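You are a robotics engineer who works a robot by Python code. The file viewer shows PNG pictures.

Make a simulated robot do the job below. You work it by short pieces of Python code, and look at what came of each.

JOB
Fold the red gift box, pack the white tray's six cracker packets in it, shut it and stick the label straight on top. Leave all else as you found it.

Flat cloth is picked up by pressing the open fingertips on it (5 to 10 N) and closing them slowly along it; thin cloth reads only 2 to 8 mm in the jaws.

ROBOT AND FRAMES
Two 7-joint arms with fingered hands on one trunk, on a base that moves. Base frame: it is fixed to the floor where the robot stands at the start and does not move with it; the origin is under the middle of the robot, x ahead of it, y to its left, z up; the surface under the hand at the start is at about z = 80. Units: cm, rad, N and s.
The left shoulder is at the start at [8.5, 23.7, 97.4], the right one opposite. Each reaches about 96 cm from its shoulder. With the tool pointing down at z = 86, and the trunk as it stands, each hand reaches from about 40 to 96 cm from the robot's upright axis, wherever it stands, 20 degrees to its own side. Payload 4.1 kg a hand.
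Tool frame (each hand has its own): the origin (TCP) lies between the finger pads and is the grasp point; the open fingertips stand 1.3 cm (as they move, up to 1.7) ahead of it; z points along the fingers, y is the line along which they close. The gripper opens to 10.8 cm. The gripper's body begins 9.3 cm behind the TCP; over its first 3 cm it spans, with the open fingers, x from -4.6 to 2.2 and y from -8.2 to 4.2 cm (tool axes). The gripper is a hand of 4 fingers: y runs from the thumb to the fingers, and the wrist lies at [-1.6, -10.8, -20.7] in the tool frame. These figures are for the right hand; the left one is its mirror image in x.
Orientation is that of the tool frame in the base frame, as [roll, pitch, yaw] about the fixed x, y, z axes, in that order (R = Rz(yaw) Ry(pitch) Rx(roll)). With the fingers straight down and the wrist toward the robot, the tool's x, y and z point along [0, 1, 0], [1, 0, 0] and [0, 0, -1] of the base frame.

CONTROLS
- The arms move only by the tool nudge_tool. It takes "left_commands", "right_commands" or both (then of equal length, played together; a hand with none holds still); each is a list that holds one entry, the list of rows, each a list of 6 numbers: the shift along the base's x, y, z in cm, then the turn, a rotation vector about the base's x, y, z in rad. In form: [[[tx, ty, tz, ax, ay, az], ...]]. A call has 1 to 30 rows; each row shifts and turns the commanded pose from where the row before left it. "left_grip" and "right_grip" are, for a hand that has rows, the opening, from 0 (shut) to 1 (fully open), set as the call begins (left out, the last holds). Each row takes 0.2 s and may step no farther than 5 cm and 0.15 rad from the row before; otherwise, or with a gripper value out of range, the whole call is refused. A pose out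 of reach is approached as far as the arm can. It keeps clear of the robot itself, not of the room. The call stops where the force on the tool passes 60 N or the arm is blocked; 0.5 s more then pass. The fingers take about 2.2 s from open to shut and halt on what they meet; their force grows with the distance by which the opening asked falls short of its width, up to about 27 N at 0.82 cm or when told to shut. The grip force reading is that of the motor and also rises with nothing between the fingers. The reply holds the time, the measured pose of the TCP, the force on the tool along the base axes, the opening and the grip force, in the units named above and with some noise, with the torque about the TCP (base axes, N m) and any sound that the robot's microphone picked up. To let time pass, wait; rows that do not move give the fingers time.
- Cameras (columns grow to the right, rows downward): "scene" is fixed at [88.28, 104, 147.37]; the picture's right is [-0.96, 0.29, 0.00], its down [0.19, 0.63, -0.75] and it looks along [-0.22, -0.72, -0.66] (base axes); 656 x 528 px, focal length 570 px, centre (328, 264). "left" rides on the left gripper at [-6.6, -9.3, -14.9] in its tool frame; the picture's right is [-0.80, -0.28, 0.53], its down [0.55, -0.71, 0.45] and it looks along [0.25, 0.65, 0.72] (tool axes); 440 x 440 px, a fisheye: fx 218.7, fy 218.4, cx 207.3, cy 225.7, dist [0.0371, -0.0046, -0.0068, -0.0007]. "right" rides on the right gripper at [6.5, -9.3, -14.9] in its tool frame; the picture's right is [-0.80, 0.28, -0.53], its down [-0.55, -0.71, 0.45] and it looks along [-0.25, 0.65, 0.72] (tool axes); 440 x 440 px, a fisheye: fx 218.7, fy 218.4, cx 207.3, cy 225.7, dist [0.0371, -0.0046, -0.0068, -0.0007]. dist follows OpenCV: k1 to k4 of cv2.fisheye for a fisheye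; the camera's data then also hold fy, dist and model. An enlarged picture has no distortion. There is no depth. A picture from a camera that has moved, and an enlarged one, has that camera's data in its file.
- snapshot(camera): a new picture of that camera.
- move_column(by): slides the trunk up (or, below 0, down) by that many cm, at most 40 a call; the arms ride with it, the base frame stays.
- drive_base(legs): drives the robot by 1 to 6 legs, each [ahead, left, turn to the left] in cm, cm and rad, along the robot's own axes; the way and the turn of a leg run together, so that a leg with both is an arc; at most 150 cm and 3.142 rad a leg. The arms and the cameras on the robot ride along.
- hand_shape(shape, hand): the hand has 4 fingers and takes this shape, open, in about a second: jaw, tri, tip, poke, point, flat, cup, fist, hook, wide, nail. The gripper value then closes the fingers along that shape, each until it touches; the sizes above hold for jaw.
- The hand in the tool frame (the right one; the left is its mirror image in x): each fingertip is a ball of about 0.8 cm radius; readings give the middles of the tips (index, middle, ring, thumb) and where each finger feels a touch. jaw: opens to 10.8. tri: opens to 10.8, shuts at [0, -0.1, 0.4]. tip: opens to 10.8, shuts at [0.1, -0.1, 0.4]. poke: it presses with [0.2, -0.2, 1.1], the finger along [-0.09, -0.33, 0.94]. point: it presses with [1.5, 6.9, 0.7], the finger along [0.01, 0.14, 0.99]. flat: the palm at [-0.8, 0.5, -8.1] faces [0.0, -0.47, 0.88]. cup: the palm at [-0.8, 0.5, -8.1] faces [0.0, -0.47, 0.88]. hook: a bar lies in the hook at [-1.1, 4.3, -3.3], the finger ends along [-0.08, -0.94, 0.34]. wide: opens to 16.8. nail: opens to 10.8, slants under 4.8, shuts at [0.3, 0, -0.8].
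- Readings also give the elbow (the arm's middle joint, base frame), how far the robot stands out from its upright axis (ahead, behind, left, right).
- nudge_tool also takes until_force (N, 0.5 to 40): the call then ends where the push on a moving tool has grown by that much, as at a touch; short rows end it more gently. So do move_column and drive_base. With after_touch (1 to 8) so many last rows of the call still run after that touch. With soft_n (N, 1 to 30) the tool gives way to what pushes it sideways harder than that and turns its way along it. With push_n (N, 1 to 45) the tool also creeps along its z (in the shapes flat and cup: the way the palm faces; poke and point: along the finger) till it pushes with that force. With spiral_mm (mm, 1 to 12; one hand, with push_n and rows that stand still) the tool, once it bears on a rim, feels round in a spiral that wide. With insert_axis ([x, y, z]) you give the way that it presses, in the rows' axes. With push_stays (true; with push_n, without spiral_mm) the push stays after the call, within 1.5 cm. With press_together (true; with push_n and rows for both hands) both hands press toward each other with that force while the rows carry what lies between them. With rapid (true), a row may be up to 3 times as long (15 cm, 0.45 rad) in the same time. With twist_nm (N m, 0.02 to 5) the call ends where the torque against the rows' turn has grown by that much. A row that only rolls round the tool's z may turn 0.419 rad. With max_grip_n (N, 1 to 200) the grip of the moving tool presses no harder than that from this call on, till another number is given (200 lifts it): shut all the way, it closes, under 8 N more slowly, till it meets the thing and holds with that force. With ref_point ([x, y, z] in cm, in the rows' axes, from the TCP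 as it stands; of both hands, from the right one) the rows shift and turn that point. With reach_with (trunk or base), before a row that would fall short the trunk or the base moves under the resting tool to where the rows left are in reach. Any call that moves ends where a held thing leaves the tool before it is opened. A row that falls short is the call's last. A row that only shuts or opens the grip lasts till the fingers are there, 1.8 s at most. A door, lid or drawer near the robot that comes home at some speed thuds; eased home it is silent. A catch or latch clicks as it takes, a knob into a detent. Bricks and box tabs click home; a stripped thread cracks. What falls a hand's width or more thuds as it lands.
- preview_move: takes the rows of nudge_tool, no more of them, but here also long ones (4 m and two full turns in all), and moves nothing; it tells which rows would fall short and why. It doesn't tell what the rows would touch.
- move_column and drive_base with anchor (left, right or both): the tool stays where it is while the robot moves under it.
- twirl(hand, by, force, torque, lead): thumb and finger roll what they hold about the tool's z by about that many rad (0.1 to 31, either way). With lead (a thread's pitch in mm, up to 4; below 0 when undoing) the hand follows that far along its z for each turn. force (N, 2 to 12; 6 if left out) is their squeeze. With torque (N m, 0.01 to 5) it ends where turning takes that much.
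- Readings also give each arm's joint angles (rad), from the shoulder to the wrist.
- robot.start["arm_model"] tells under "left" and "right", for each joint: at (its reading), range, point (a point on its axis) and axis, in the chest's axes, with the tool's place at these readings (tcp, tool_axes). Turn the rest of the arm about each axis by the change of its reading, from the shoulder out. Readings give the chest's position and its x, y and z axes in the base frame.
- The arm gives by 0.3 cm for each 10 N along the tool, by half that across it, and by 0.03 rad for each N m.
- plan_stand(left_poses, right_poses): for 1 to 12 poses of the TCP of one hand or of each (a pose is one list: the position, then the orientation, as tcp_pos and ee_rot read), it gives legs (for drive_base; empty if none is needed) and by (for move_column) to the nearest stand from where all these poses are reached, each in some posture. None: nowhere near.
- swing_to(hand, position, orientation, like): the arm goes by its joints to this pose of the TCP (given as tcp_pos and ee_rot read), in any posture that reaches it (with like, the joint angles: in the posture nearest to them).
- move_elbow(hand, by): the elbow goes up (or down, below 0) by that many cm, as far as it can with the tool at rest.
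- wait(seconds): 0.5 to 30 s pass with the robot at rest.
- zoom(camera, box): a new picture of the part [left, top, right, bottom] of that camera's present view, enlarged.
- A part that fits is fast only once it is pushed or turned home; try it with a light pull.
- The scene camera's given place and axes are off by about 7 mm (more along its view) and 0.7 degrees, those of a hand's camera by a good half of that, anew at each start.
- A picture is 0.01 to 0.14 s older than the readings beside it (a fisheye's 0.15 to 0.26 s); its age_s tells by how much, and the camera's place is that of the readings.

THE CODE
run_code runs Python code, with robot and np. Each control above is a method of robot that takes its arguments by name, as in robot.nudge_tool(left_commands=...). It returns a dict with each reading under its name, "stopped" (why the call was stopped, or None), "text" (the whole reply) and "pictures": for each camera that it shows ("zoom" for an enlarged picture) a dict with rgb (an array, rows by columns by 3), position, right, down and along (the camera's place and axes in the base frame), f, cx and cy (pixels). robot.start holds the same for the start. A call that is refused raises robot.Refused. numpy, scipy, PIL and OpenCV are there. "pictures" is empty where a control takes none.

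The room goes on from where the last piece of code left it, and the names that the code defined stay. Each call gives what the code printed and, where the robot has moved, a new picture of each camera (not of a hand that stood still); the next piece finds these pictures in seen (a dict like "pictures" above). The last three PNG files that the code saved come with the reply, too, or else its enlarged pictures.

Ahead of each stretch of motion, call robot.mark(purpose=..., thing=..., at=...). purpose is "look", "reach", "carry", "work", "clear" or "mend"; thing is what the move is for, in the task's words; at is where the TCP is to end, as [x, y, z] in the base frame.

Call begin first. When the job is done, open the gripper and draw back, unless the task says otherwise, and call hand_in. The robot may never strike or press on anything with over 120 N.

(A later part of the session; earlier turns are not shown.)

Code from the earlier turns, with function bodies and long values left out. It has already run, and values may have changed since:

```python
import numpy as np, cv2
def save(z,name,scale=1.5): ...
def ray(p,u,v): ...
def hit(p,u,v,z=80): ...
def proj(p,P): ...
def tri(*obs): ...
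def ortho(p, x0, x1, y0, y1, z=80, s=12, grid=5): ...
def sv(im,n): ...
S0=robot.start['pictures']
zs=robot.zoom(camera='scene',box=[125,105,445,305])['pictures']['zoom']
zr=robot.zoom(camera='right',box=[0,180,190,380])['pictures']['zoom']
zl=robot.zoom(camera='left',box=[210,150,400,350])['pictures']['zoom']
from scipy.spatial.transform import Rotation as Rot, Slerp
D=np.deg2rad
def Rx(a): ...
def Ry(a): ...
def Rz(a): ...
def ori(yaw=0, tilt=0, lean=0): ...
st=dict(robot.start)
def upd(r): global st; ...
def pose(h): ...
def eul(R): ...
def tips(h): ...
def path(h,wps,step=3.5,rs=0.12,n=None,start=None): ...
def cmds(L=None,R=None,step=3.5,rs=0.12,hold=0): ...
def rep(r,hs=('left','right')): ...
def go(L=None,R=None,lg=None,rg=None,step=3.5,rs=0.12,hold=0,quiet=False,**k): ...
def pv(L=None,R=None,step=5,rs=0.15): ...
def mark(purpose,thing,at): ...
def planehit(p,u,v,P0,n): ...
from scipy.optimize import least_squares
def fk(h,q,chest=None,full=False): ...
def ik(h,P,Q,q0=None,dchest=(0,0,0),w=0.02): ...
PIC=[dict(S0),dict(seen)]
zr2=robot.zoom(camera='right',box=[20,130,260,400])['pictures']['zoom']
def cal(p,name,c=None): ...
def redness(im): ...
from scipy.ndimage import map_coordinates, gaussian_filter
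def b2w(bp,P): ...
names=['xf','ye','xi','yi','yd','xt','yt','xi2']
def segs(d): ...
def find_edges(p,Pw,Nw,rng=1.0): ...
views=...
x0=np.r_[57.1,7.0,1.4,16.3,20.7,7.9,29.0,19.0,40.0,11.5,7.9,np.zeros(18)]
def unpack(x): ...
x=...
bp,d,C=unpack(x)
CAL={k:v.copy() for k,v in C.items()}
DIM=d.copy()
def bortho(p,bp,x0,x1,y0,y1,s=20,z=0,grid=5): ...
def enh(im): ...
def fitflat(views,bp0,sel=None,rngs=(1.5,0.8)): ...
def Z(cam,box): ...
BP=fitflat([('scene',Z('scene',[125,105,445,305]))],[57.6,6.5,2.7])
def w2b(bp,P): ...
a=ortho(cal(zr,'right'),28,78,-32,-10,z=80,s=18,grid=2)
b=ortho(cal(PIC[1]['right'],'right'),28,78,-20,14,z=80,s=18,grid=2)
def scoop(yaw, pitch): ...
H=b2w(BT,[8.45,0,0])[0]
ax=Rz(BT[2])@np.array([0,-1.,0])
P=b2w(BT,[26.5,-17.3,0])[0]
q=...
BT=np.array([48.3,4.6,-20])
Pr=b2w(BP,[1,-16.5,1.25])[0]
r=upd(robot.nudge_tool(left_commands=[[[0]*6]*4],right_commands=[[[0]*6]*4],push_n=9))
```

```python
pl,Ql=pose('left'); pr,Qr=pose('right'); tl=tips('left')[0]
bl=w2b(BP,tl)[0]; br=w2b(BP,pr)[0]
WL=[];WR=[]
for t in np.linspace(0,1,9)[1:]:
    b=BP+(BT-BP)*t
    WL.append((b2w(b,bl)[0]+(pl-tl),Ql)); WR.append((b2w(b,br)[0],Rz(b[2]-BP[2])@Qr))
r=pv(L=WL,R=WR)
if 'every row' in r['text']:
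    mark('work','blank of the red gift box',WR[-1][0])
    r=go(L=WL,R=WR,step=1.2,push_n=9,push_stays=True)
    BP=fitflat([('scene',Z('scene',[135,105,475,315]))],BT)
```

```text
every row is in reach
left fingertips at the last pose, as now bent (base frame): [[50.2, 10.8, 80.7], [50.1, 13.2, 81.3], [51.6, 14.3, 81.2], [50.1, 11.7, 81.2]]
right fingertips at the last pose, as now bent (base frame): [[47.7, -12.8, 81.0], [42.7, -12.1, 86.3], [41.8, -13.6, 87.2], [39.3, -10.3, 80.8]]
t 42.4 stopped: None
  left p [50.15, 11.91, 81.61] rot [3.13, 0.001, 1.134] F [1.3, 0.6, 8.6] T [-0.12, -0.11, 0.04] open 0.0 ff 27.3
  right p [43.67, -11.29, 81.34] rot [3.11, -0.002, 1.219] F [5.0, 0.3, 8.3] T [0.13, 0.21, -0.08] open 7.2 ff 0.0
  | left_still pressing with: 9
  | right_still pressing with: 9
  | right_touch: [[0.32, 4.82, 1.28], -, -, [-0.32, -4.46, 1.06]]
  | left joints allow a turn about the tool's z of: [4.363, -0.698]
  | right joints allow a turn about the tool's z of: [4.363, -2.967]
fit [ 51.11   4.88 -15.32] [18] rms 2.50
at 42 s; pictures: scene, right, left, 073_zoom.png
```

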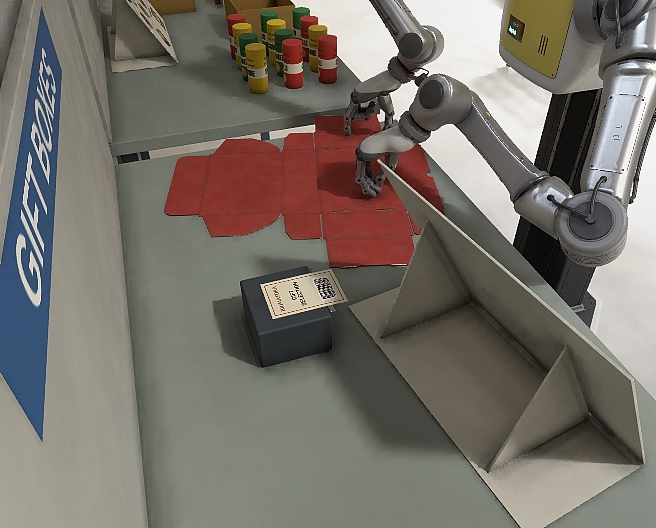

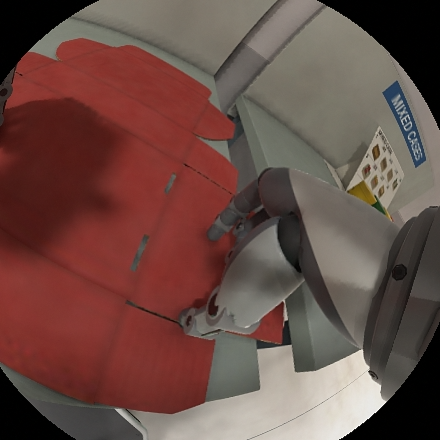

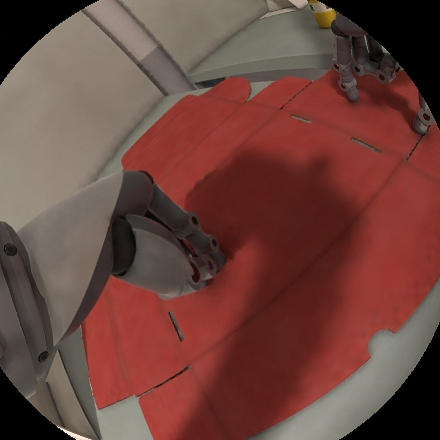

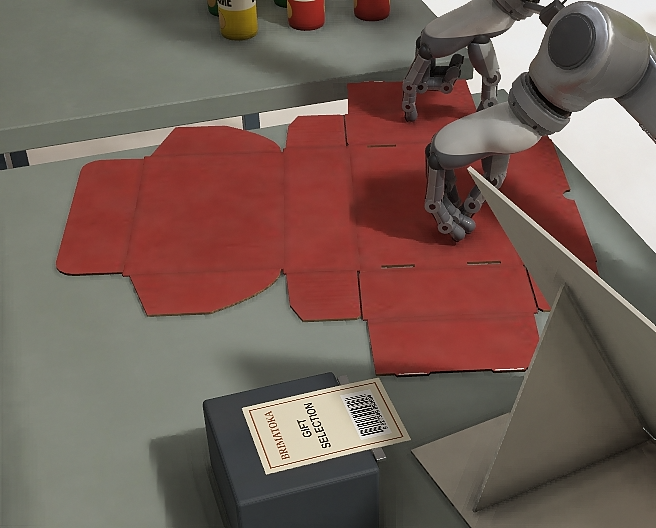

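```python
zs3=Z('scene',[135,105,475,315])
BP=fitflat([('scene',zs3)],[51,4.5,-15],rngs=(2.5,1.5,0.8))
BP=fitflat([('scene',zs3),('left',seen['left']),('right',seen['right'])],BP,rngs=(0.8,))
print(w2b(BP,tips('left')[0]),w2b(BP,tips('right')[[0,3]]))
print(b2w(BP,[[-16.36,-10,0],[-16.36,-12.9,0],[26.5,-18.94,0],[29.7,-18.94,0],[7.9,-29.4,0]]))
sv(ortho(cal(zs3,'scene'),25,95,-32,40,z=80.3,s=13),'a.png')
```

```text
fit [ 51.91   4.6  -13.18] [106] rms 0.55
fit [ 51.91   4.56 -13.23] [106, 37, 40] rms 1.10
[[-2.89  5.62  0.74]] [[ -0.1  -17.76   0.77]
 [ -8.6  -17.29   0.72]]
[[ 33.69  -1.43  80.3 ]
 [ 33.03  -4.25  80.3 ]
 [ 73.37 -19.94  80.3 ]
 [ 76.49 -20.68  80.3 ]
 [ 52.87 -25.87  80.3 ]]
at 42 s; pictures: a.png
```

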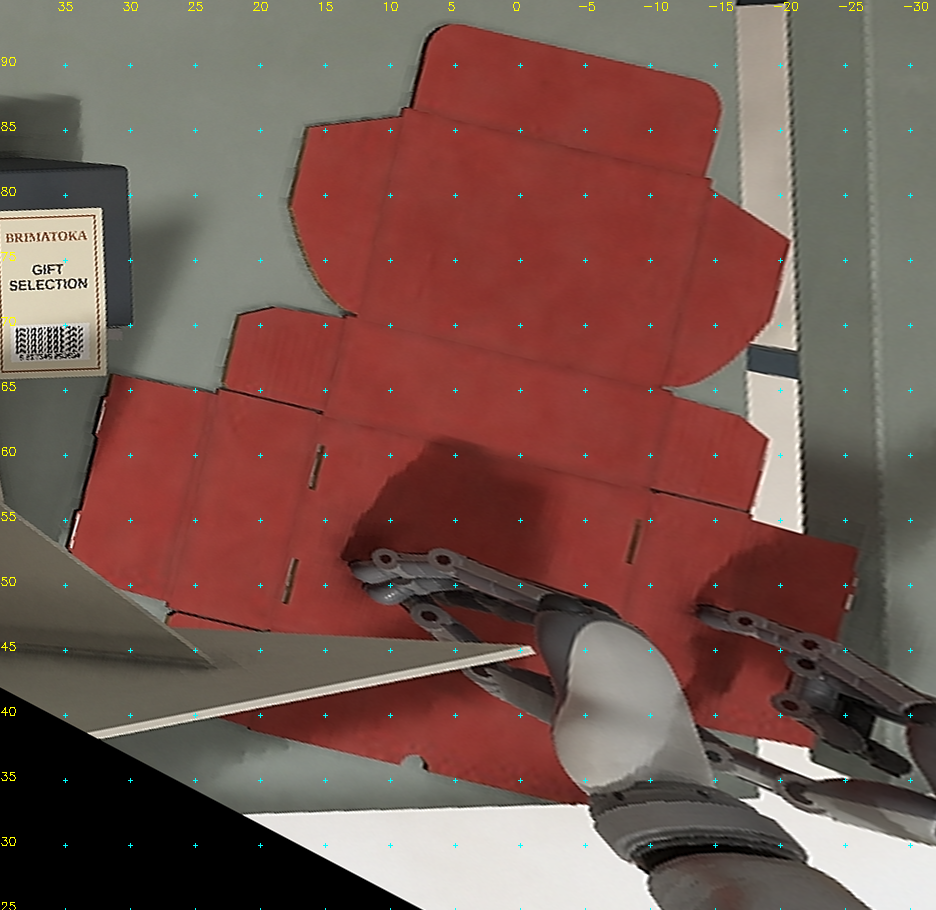

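```python
mark('work','blank of the red gift box',pose('right')[0]+[-6.5,-1.5,0])
r=upd(robot.drive_base(legs=[[-6.5,-1.5,0]])); rep(r); print(r['robot x, y, heading'],r['chest position'])
zs3=Z('scene',[135,105,475,315])
BP=fitflat([('scene',zs3)],BP+[-5,-1.2,0],rngs=(2.5,2,1.5,0.8))
print(w2b(BP,tips('left')[0]),w2b(BP,tips('right')[[0,3]]))
print(b2w(BP,[[-16.36,-10,0],[-16.36,-12.9,0],[26.5,-18.94,0],[29.7,-18.94,0],[7.9,-29.4,0]]))
sv(ortho(cal(zs3,'scene'),25,95,-32,40,z=80.3,s=13),'a.png')
```

```text
t 44.0 stopped: None
  left p [43.66, 10.33, 81.71] rot [3.131, 0.002, 1.133] F [1.7, -1.1, 7.4] T [-0.08, -0.09, 0.02] open 0.0 ff 26.9
  right p [36.99, -12.83, 81.39] rot [3.107, -0.002, 1.223] F [-2.5, -0.1, 11.8] T [-0.01, 0.03, -0.04] open 7.55 ff 7.4
  | right_touch: [[0.32, 4.37, 1.27], -, -, [-0.77, -5.46, 0.97]]
[-6.58, -1.78, 0.003] [-6.31, -1.47, 114.91]
fit [ 45.76   2.8  -18.02] [95] rms 0.44
[[-3.73  5.42  0.84]] [[  0.57 -17.76   0.76]
 [ -8.47 -17.94   0.76]]
[[ 27.11  -1.65  80.3 ]
 [ 26.21  -4.4   80.3 ]
 [ 65.1  -23.41  80.3 ]
 [ 68.14 -24.4   80.3 ]
 [ 44.17 -27.6   80.3 ]]
at 44 s; pictures: scene, right, left, a.png
```

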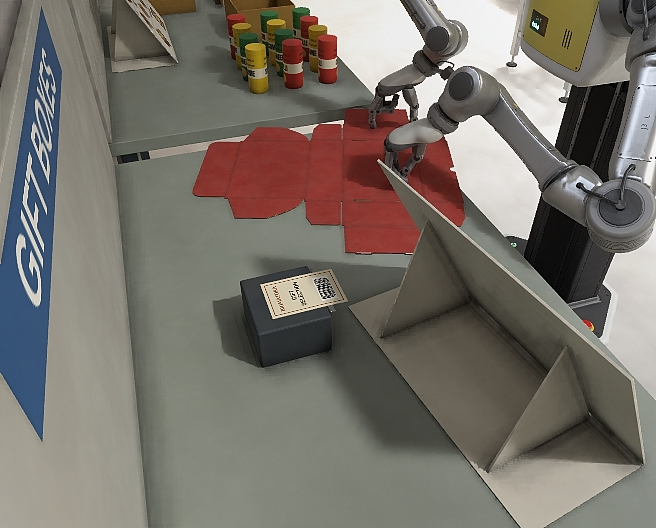

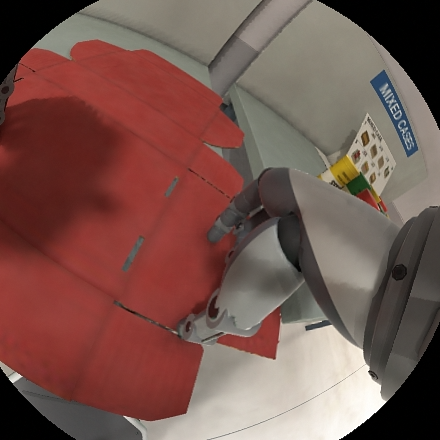

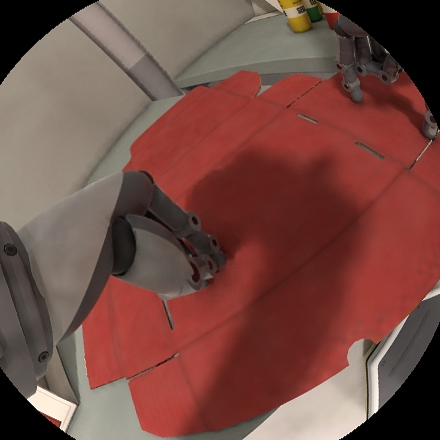

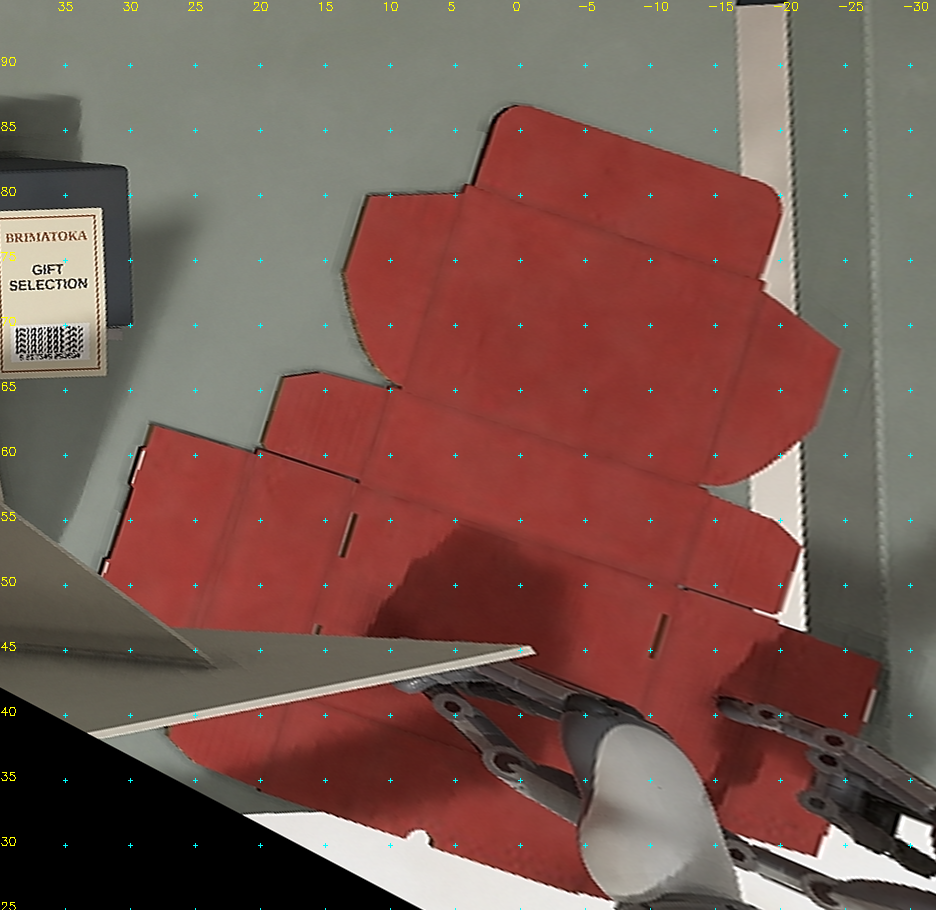

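```python
TH=np.array([-0.12,-3.0,-0.87])
def tcp_for(P,Q,off): return np.array(P)-Q@off
for yaw,dx in ((0,0),(0,6),(10,6)):
    Q=ori(yaw,24); d=np.array([dx,0,0])
    W=[(np.array([38,-10,86])+d,ori(-10,10)),(tcp_for(b2w(BP,[-17.8,-9,2.5])[0],Q,TH)+d,Q),(tcp_for(b2w(BP,[-17.8,-9,-1.3])[0],Q,TH)+d,Q),(tcp_for(b2w(BP,[-14.6,-9,-1.3])[0],Q,TH)+d,Q),(tcp_for(b2w(BP,[-9.5,-9,6])[0],Q,TH)+d,Q),(tcp_for(b2w(BP,[-6,-9,6])[0],Q,TH)+d,Q)]
    print(yaw,dx,W[2][0]); pv(R=W)
print(st['right_joint angles'],st['right_elbow'],st['left_joint angles'],st['left_elbow'])
z=Z('scene',[470,20,620,140]); sv(z['rgb'],'a.png')
```

```text
0 0 [29.14 -0.13 79.43]
right hand would fall short: row 5 (row 5: the arm would meet the robot's body; short by 1.2 cm and 0.017 rad; another posture of the arm reaches the last pose; with reach_with the robot looks for a place from which the rows are in reach)
right fingertips at the last pose, as now bent (base frame): [[44.2, -3.8, 88.0], [37.8, -4.8, 91.5], [37.2, -6.5, 92.2], [35.9, -4.4, 84.5]]
0 6 [35.14 -0.13 79.43]
every row is in reach
right fingertips at the last pose, as now bent (base frame): [[50.2, -3.9, 88.0], [43.8, -4.9, 91.5], [43.2, -6.6, 92.2], [41.9, -4.4, 84.5]]
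10 6 [35.07  0.41 79.43]
every row is in reach
right fingertips at the last pose, as now bent (base frame): [[50.0, -2.6, 88.0], [43.9, -4.7, 91.5], [43.6, -6.5, 92.2], [42.0, -4.7, 84.5]]
[1.801, 0.524, -2.042, 2.286, -2.253, 1.428, -0.478] [40.1, -27.88, 126.15] [0.508, 0.77, -0.901, 2.386, 0.401, -1.468, 0.895] [20.39, 45.46, 91.19]
at 44 s; pictures: scene, a.png
```

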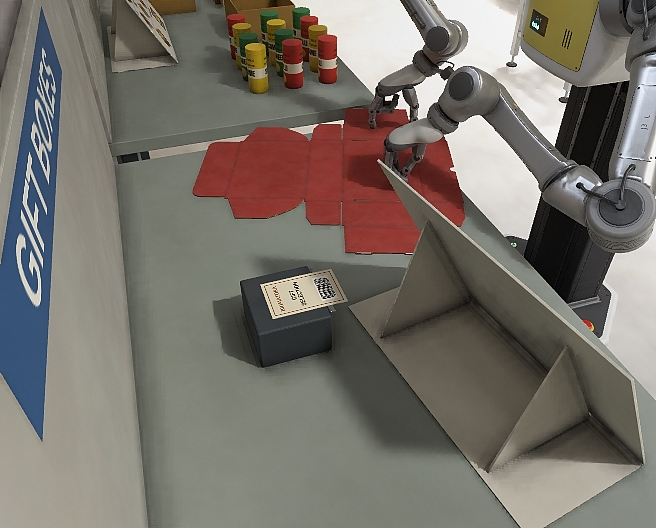

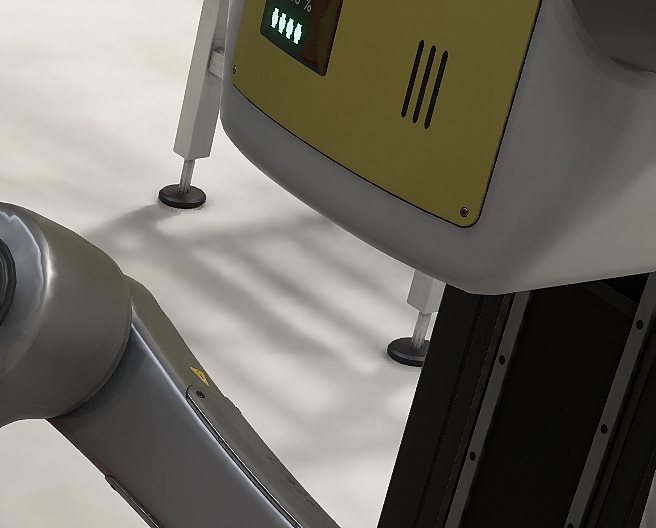

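```python
print(hit(seen['scene'],513,65,0),hit(seen['scene'],565,101,0))
pl,Ql=pose('left'); pr,Qr=pose('right')
QL=ori(-35,0); LT=np.array([-0.89,0.54,0.5]); pin=b2w(BP,[4.5,7,0.8])[0]; PL=tcp_for(pin,QL,LT)
QR=ori(5,24); E=tcp_for(b2w(BP,[-17.9,-9,3])[0],QR,TH)
mark('reach','front wall of the red gift box',E)
r=go(L=[(pl+[0.5,0,1.5],Ql),(PL+[5,0,1.5],QL)],R=[(pr+[0,0,2.5],Qr),(E+[5,0,0.5],QR)],rg=0.40,step=2.0,rs=0.08)
r=upd(robot.drive_base(legs=[[-5,0,0]])); rep(r); print(r['robot x, y, heading'])
mark('reach','floor of the red gift box',PL)
r=go(L=[(PL+[0,0,0.25],QL)],R=[(tcp_for(b2w(BP,[-17.9,-9,-1.4])[0],QR,TH),QR)],step=1.2)
r=upd(robot.nudge_tool(left_commands=[[[0]*6]*3],push_n=14,push_stays=True)); rep(r)
BP=fitflat([('scene',Z('scene',[135,105,475,315]))],BP,rngs=(1.5,0.8))
print(w2b(BP,tips('left')[0]),w2b(BP,tips('right')[[0,3]]))
z=robot.zoom(camera='right',box=[110,220,260,370]); save(z,'a.png',2)
```

```text
[-134.68 -209.87    0.  ] [-135.69 -154.14    0.  ]
t 44.9 stopped: stopped in row 2 (right hand): the held thing left the tool; the commanded pose is now the measured one
  left p [43.97, 10.43, 82.34] rot [3.135, 0.003, 1.134] F [-0.4, 0.2, -1.1] T [-0.05, -0.01, 0.0] open 0.0 ff 27.2
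  right p [36.94, -12.97, 82.36] rot [3.111, -0.002, 1.222] F [0.0, -0.5, -0.7] T [0.03, 0.0, -0.03] open 3.76 ff 26.8
  | left joints allow a turn about the tool's z of: [4.363, -0.698]
  | right joints allow a turn about the tool's z of: [4.363, -2.967]
  | stopped in row 2 (right hand): the held thing left the tool; the commanded pose is now the measured one
t 46.4 stopped: None
  left p [39.01, 10.39, 82.15] rot [3.135, 0.003, 1.134] F [-0.2, 0.1, 0.1] T [-0.01, 0.01, 0.02] open 0.0 ff 26.4
  right p [32.03, -12.93, 82.13] rot [3.111, -0.002, 1.222] F [-0.1, -0.3, -0.2] T [-0.02, 0.0, 0.0] open 4.28 ff 0.0
[-11.62, -1.37, 0.002]
t 49.3 stopped: None
  left p [52.28, 9.07, 82.04] rot [3.14, 0.005, 0.965] F [0.3, -0.3, 0.3] T [0.0, 0.03, 0.03] open 0.0 ff 26.7
  right p [28.98, 0.18, 79.52] rot [2.721, 0.001, 1.656] F [-0.9, 0.3, -0.8] T [-0.02, 0.03, 0.01] open 4.37 ff 0.0
  | left joints allow a turn about the tool's z of: [3.491, -1.222]
  | right joints allow a turn about the tool's z of: [5.236, -0.524]
t 50.4 stopped: None
  left p [52.41, 9.09, 81.61] rot [3.128, 0.005, 0.957] F [-2.7, 1.6, 16.0] T [-0.18, -0.01, -0.01] open 0.0 ff 26.8
  right p [28.93, 0.15, 79.49] rot [2.721, -0.001, 1.657] F [-0.1, -0.4, 0.3] T [0.02, 0.0, 0.04] open 4.37 ff 0.0
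  | left_mean force: [-0.84, 0.98, 10.34]
  | left_still pressing with: 14
  | right_mean force: [-0.2, -0.11, -0.05]
  | left joints allow a turn about the tool's z of: [3.491, -1.222]
fit [ 46.37   2.91 -16.04] [100] rms 0.60
[[4.47 6.48 0.76]] [[-13.79  -6.61   1.05]
 [-18.92  -8.62  -1.18]]
at 50 s; pictures: scene, right, left, a.png
```

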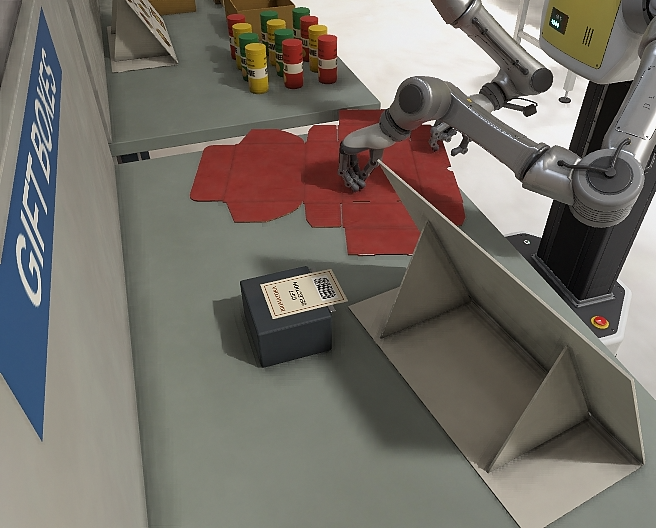

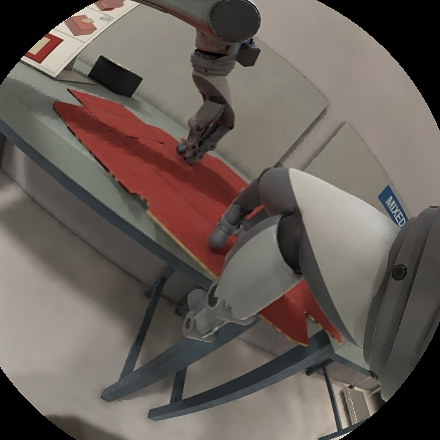

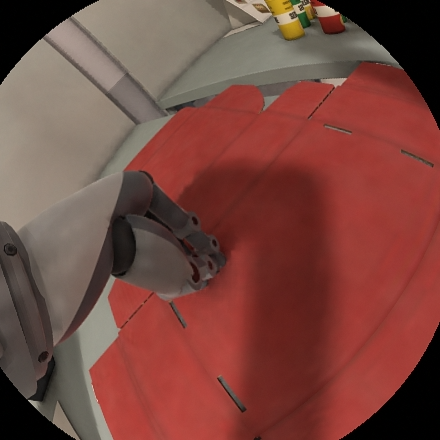

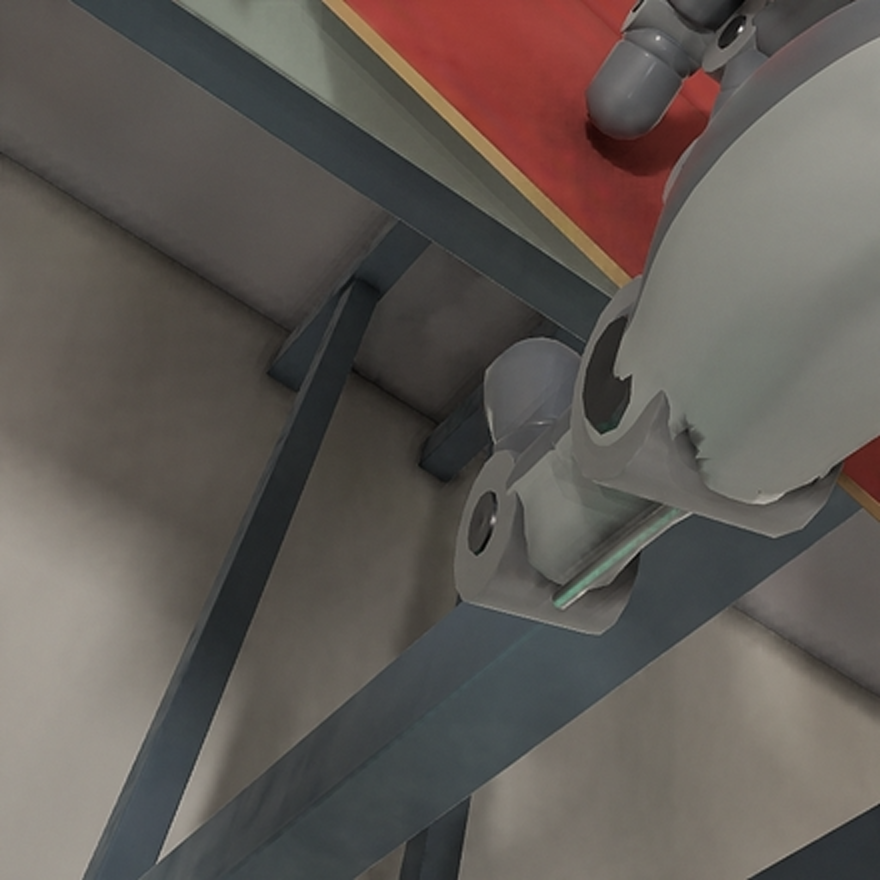

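```python
class Halt(Exception): pass
def ok(r):
    if r['stopped']: raise Halt(r['stopped'])
    return r
def fw(a,r,y=-9.,off=0.95):
    a=D(a); return b2w(BP,[-8.45-r*np.cos(a)-off*np.sin(a),y,-0.15+r*np.sin(a)-off*np.cos(a)])[0]
W=[(tcp_for(b2w(BP,[-15.5,-9,-1.3])[0],QR,TH),QR)]+[(tcp_for(fw(a,7.0-0.6*min(1,max(0,a-20)/50)),QR,TH),QR) for a in range(0,113,8)]
mark('work','front wall of the red gift box',W[-1][0])
r=ok(go(R=W,step=0.9,hold=3))
print(w2b(BP,tips('right')[3]))
sv(Z('scene',[300,90,480,230])['rgb'],'a.png')
```

```text
t 55.3 stopped: None
  right p [40.14, -3.62, 86.92] rot [2.723, 0.0, 1.662] F [-9.5, -2.8, -1.8] T [0.02, -0.08, 0.02] open 4.33 ff 0.0
  | left_mean force: [9.38, 0.26, 13.47]
  | left_still pressing with: 14
  | right_mean force: [-8.93, -3.06, -1.88]
  | right_touch: [-, -, -, [-0.22, -2.42, -0.99]]
  | right joints allow a turn about the tool's z of: [5.585, -0.349]
[[-7.1  -9.16  6.26]]
at 55 s; pictures: scene, right, left, a.png
```

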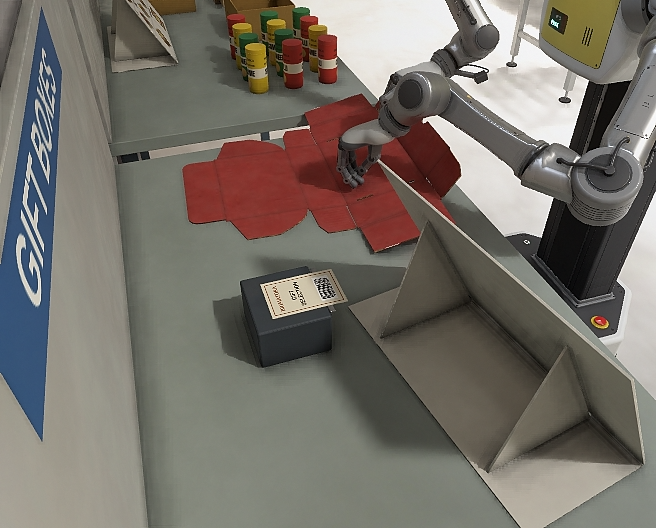

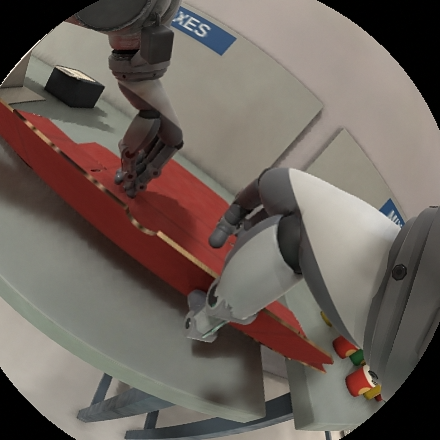

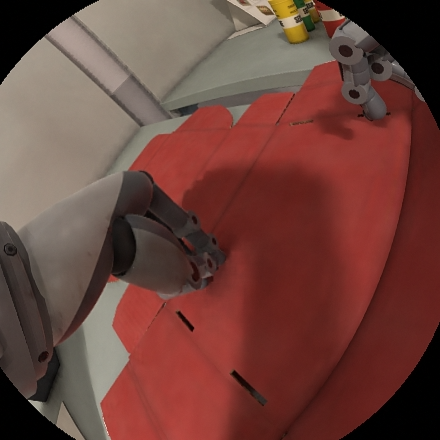

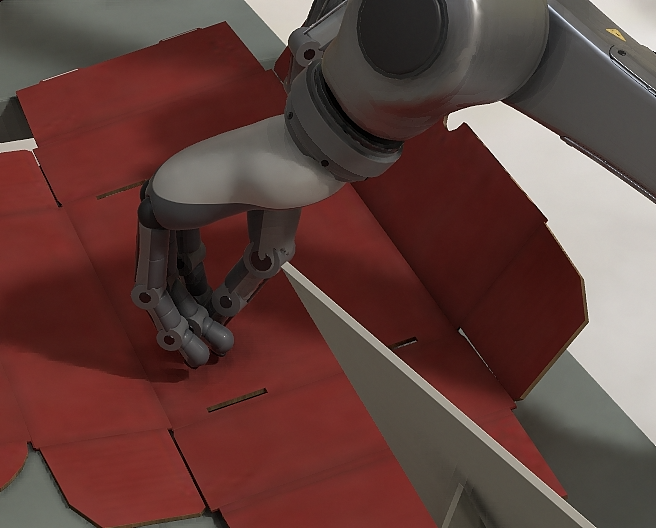

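```python
zA=Z('scene',[280,80,480,260]); zB=Z('scene',[170,90,480,270])
def show(p,name,scale=1.6,lines=None,pts=None,grid=0):
    im=cv2.resize(p['rgb'],None,fx=scale,fy=scale,interpolation=cv2.INTER_CUBIC)
    def S(uv): return ((uv+0.5)*scale-0.5)
    if lines is not None:
        for L in lines:
            L=np.array(L); L=np.concatenate([np.linspace(L[i],L[i+1],8) for i in range(len(L)-1)])
            if ((L-p['position'])@p['along']).min()<0.5 and p.get('model')!='fisheye': continue
            cv2.polylines(im,[np.round(S(proj(p,L))*8).astype(np.int32)],False,(0,255,255),1,cv2.LINE_AA,3)
    if pts is not None:
        for uv in S(proj(p,pts)): cv2.circle(im,tuple(np.round(uv).astype(int).tolist()),3,(255,255,0),1)
    if name: sv(im,name)
    return im
show(zA,'a.png',1.6); 
zC=Z('right',[0,80,240,340]); show(zC,'b.png',2.2)
show(seen['left'],'c.png',2.2)
```

```text
at 55 s; pictures: a.png, b.png, c.png
```

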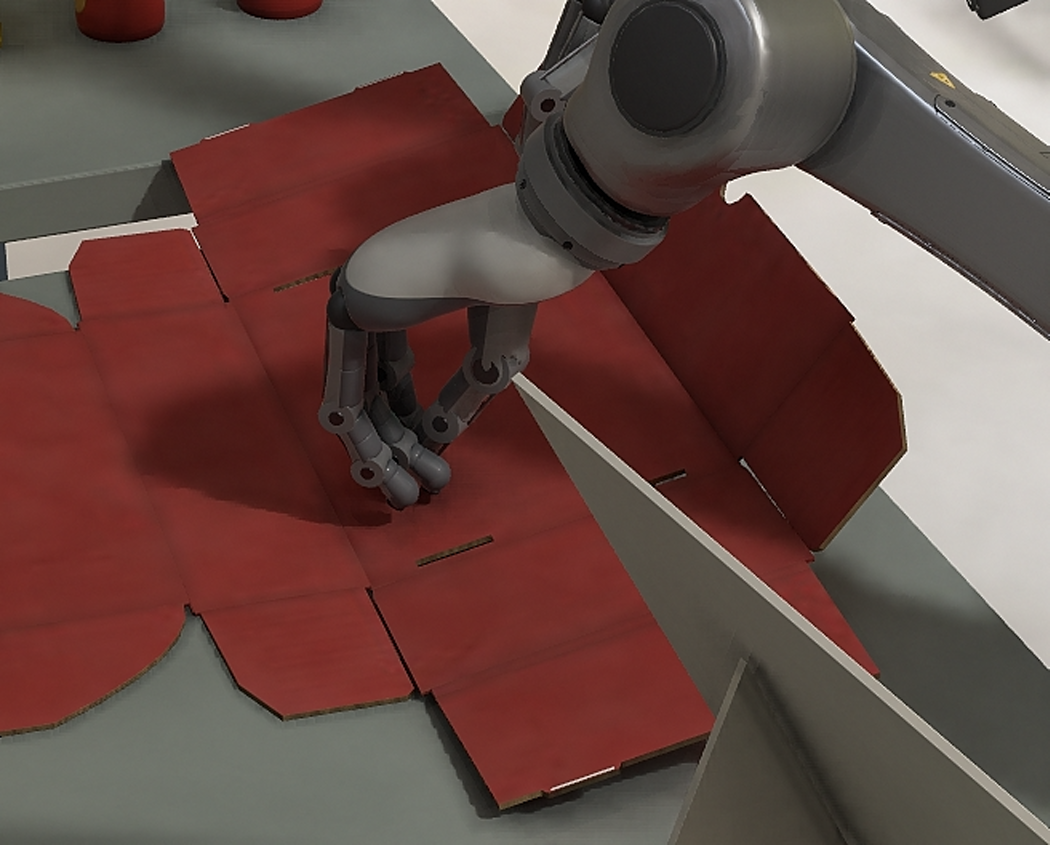

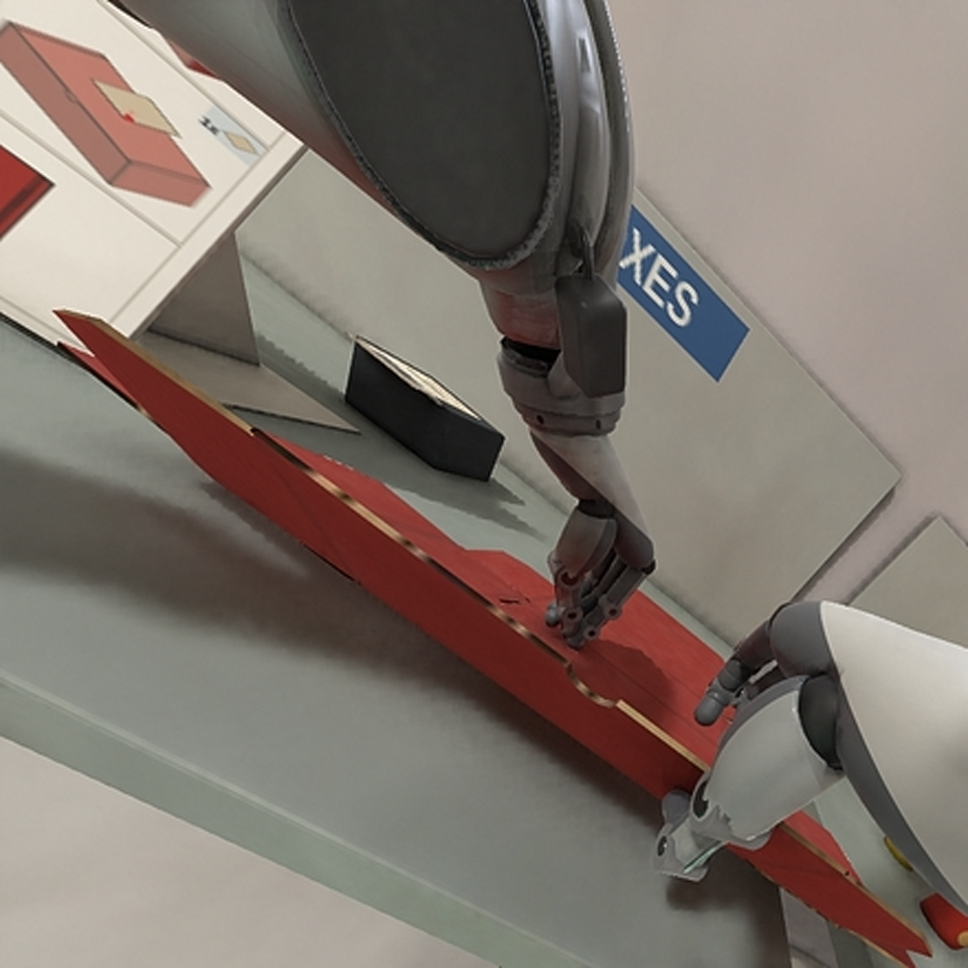

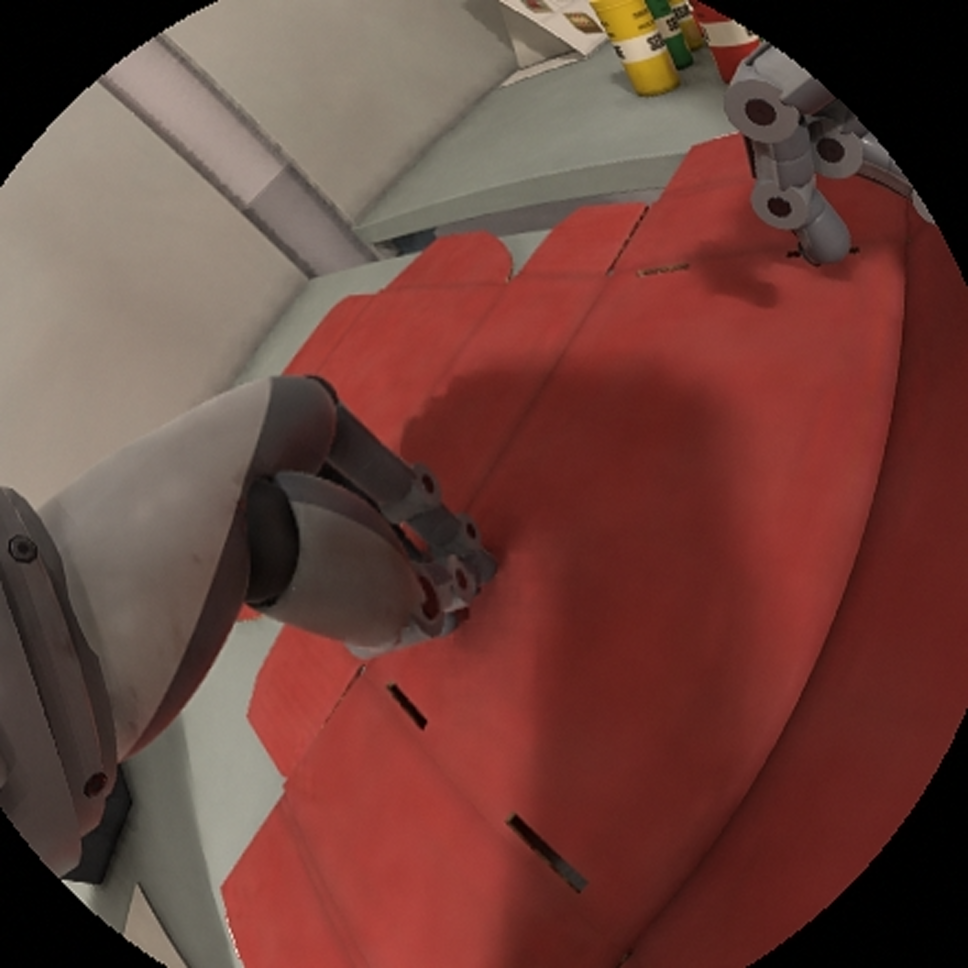

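```python
HZ=-0.15
def hinge(p,axis,a):
    R=Rot.from_rotvec(np.array(axis,float)*D(a)).as_matrix(); p=np.array([p[0],p[1],HZ]); T=np.eye(4); T[:3,:3]=R; T[:3,3]=p-R@p; return T
J0=dict(x=0,y=0,z=80.3,roll=0,pitch=0,yaw=0,f=0,b=0,l=0,t=0,dL=0,dR=0,eFL=0,eFR=0,eBL=0,eBR=0,sL=0,sR=0,iL=0,iR=0)
def frames(J):
    T=np.eye(4); T[:3,:3]=Rz(J['yaw'])@Ry(J['pitch'])@Rx(J['roll']); T[:3,3]=[J['x'],J['y'],J['z']]
    F={'floor':T}
    F['f']=T@hinge((-8.45,0),(0,1,0),J['f']); F['b']=T@hinge((8.45,0),(0,-1,0),J['b'])
    F['l']=F['b']@hinge((16.35,0),(0,-1,0),J['l']); F['t']=F['l']@hinge((32.85,0),(0,-1,0),J['t'])
    for S,s in (('L',1),('R',-1)):
        F['d'+S]=F['l']@hinge((0,12.05*s),(s,0,0),J['d'+S])
        F['eF'+S]=F['f']@hinge((0,12.95*s),(s,0,0),J['eF'+S]); F['eB'+S]=F['b']@hinge((0,12.95*s),(s,0,0),J['eB'+S])
        F['s'+S]=T@hinge((0,13.25*s),(s,0,0),J['s'+S])
        F['i'+S]=F['s'+S]@hinge((0,21.2*s),(s,0,0),J['i'+S]/2)@hinge((0,21.8*s),(s,0,0),J['i'+S]/2)
    return F
POLY={'floor':[(-8.45,-13.25),(8.45,-13.25),(8.45,13.25),(-8.45,13.25)],
 'f':[(-8.45,-12.95),(-16.36,-12.95),(-16.36,-1.1),(-15.3,0),(-16.36,1.1),(-16.36,12.95),(-8.45,12.95)],
 'b':[(8.45,-12.95),(16.35,-12.95),(16.35,12.95),(8.45,12.95)],
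 'l':[(16.35,-12.05),(32.85,-12.05),(32.85,12.05),(16.35,12.05)],
 't':[(32.85,-11.6),(38.2,-11.6),(39.55,-11.05),(40.1,-9.7),(40.1,9.7),(39.55,11.05),(38.2,11.6),(32.85,11.6)]}
for S,s in (('L',1),('R',-1)):
    POLY['d'+S]=[(u,v*s) for u,v in [(16.6,12.05),(16.75,13.3),(17.5,14.6),(18.9,16.1),(21,17.6),(23.6,18.94),(29.7,18.94),(32.2,12.3),(32.2,12.05)]]
    for nm,g in (('eF',-1),('eB',1)): POLY[nm+S]=[(u*g,v*s) for u,v in [(8.8,12.95),(8.8,20.55),(9.2,20.93),(14.5,20.93),(15.75,18.45),(16.15,12.95)]]
    POLY['s'+S]=[(-8.55,13.25*s),(-8.55,21.2*s),(8.55,21.2*s),(8.55,13.25*s)]
    POLY['i'+S]=[(u,v*s) for u,v in [(-8.18,21.8),(-7.88,29.43),(-6,29.43),(-5.8,29.75),(-3.1,29.75),(-2.9,29.43),(2.9,29.43),(3.1,29.75),(5.8,29.75),(6,29.43),(7.88,29.43),(8.18,21.8)]]
def PW(J,panel,uv,w=0,F=None):
    F=F or frames(J); uv=np.atleast_2d(np.array(uv,float))
    if uv.shape[1]==2: uv=np.c_[uv,np.full(len(uv),w)]
    return uv@F[panel][:3,:3].T+F[panel][:3,3]
def wire(J):
    F=frames(J); return [PW(J,k,v+[v[0]],F=F) for k,v in POLY.items()]
def fitJ(J,free,obs,prior=None):
    # obs: (picture, cam name, scale, panel, (u,v[,w]), (px,py))
    O=[(cal(p,nm),(np.array(px)+0.5)/sc-0.5,pa,uv) for p,nm,sc,pa,uv,px in obs]
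    def res(x):
        K=dict(J); K.update(zip(free,x)); F=frames(K)
        r=[proj(p,PW(K,pa,uv,F=F))[0]-px for p,px,pa,uv in O]
        return np.r_[np.concatenate(r),[0.002*(K[k]-J[k]) for k in free],prior(K) if prior else []]
    s=least_squares(res,[J[k] for k in free],loss='soft_l1',f_scale=2); K=dict(J); K.update(zip(free,map(float,s.x)))
    print({k:round(K[k],2) for k in free}); print('res',np.linalg.norm(s.fun[:2*len(O)].reshape(-1,2),axis=1).round(1)); return K
J=dict(J0,x=48,y=3,yaw=-2,pitch=10,f=50,b=10,z=82)
o=lambda pa,uv,px:(zA,'scene',1.6,pa,uv,px)
obs=[o('floor',(8.6,13),(370,590)),o('floor',(8.6,-13),(227,301)),o('floor',(-8.6,13),(743,459)),o('iL',(7.88,29.43),(500,806)),o('iR',(7.88,-29.43),(171,153)),o('iR',(-7.88,-29.43),(441,63)),
 o('f',(-16.36,13),(854,320)),o('eFL',(-15.75,18.45),(900,395)),o('eFL',(-14.5,20.93),(904,448)),o('f',(-16.36,1.1),(747,193)),o('b',(16.45,12.1),(188,605)),o('b',(16.45,-12.3),(77,328)),o('sL',(8.55,21.2),(424,695)),o('sL',(-8.55,21.2),(812,560))]
obs+=[(seen['left'],'left',2.2,'floor',(8.6,-13),(609,272)),(seen['left'],'left',2.2,'floor',(8.6,13),(363,667)),(seen['left'],'left',2.2,'floor',(-4.45,12.55),(547,852)),(zC,'right',2.2,'f',(-16.36,-1.1),(620,700)),(zC,'right',2.2,'f',(-16.36,13),(253,429))]
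J=fitJ(J,['x','y','z','roll','pitch','yaw','f','b','sL','sR','eFL'],obs)
J['l']=0
show(cal(zB,'scene'),'a.png',1.6,wire(J)); show(cal(zC,'right'),'b.png',2.2,wire(J))
F=frames(J); inv=lambda T,P:(np.atleast_2d(P)-T[:3,3])@T[:3,:3]
print('thumb in wall',inv(F['f'],tips('right')[3]),'pin',inv(F['floor'],tips('left')),PW(J,'floor',POLY['floor']))
```

```text
{'x': 48.47, 'y': 1.41, 'z': 82.16, 'roll': -0.09, 'pitch': 12.54, 'yaw': -2.25, 'f': 42.54, 'b': 11.81, 'sL': 2.07, 'sR': -0.03, 'eFL': -0.68}
res [1.3 0.5 1.7 0.6 1.  1.  1.7 1.3 1.6 1.  0.7 0.9 0.9 1.3 1.4 1.7 3.  2.8
 2.6]
thumb in wall [[-12.36  -5.8   -1.03]] pin [[4.1  6.38 0.76]
 [3.88 9.04 1.35]
 [5.48 9.84 1.62]
 [3.91 7.31 1.36]] [[ 39.71 -11.5   84.02]
 [ 56.19 -12.15  80.35]
 [ 57.22  14.33  80.31]
 [ 40.74  14.98  83.98]]
at 55 s; pictures: a.png, b.png
```

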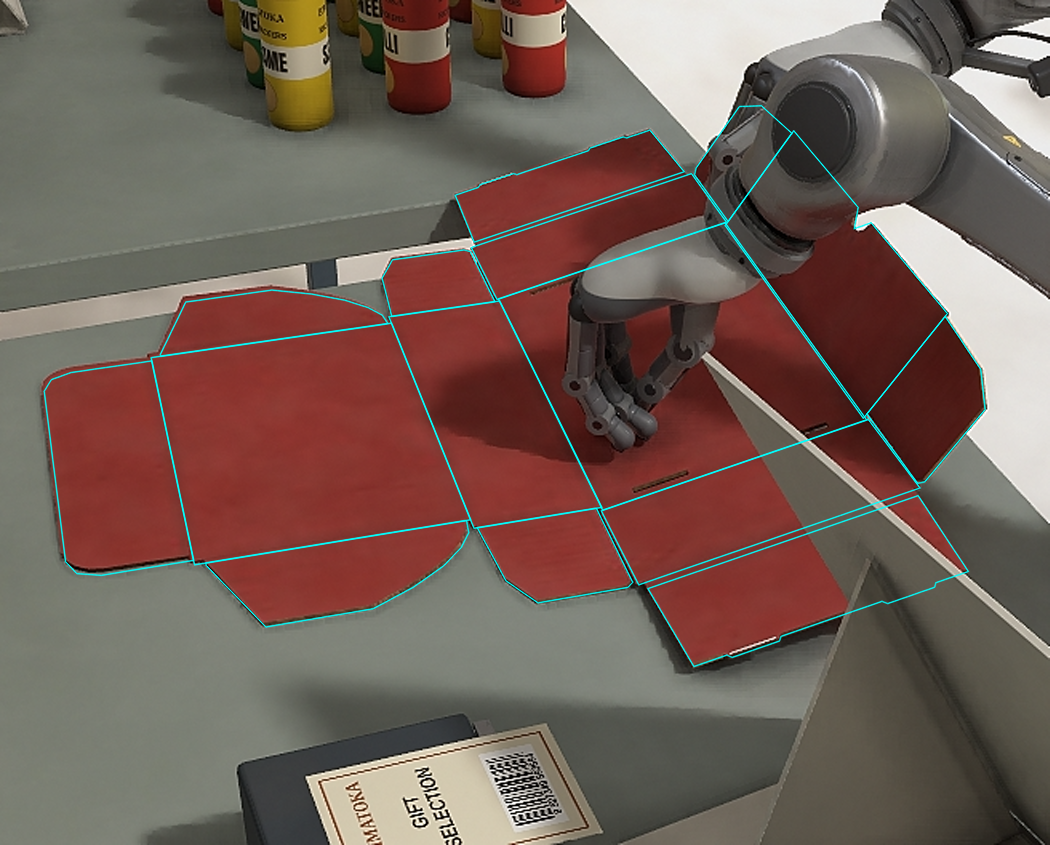

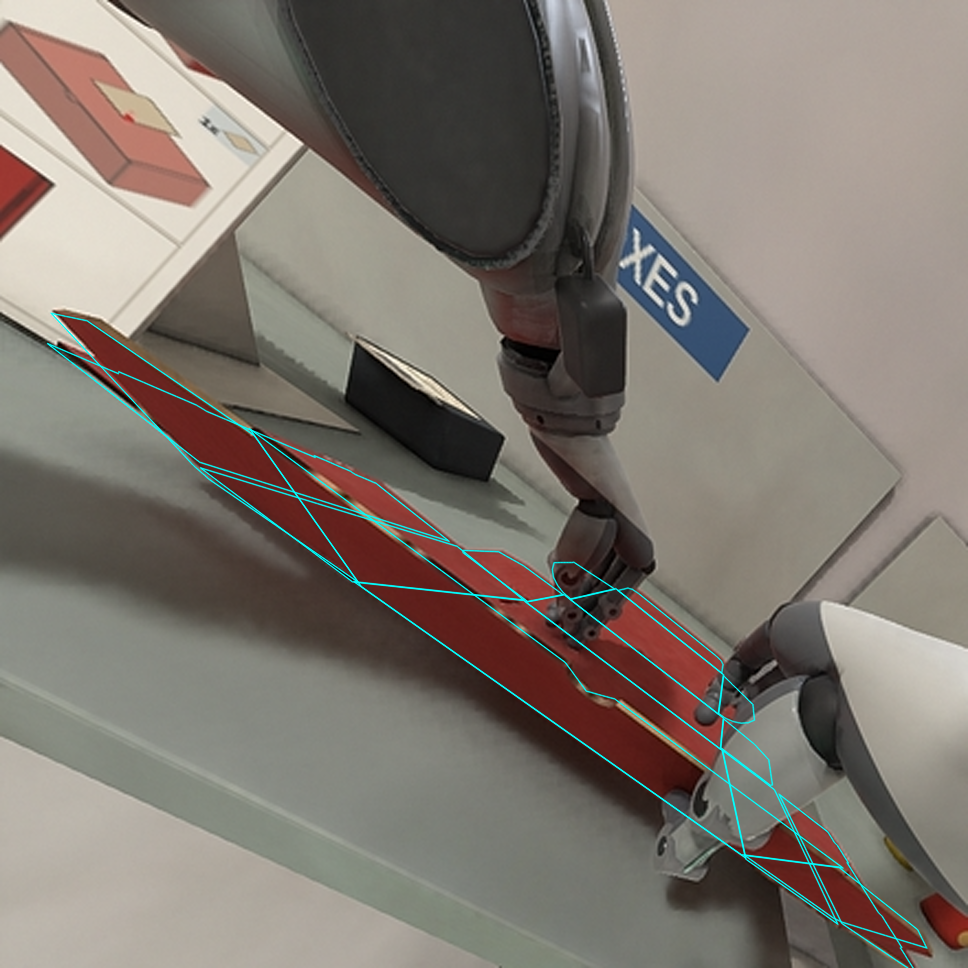

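```python
BP=np.array([48.3,1.41,-2.25])
T1=tcp_for(fw(18,7.0,y=-5),QR,TH)
mark('mend','front wall of the red gift box',T1)
r=ok(go(R=[(T1,QR)],step=0.8,hold=3)); print(r['left_tcp_pos'],r['left_ft_force'])
zA=Z('scene',[280,80,480,260]); zB=Z('scene',[170,90,480,270]); zC=Z('right',[0,80,240,340])
J.update(x=48.3,z=80.3,pitch=0,roll=0,f=20,b=3,sL=0,eFL=0)
show(cal(zB,'scene'),'a.png',1.6,wire(J)); show(cal(zC,'right'),'b.png',2.2,wire(J))
```

```text
t 58.2 stopped: None
  right p [36.08, -2.38, 81.77] rot [2.722, 0.001, 1.66] F [-0.4, -0.9, 0.0] T [0.01, 0.03, 0.0] open 4.3 ff 0.2
  | left_mean force: [1.1, 0.18, 13.94]
  | left_still pressing with: 14
  | right_mean force: [-0.24, 0.23, -0.34]
  | right joints allow a turn about the tool's z of: [5.585, -0.349]
[52.46, 9.07, 81.67] [1.0, 0.4, 15.2]
at 58 s; pictures: scene, right, left, a.png, b.png
```

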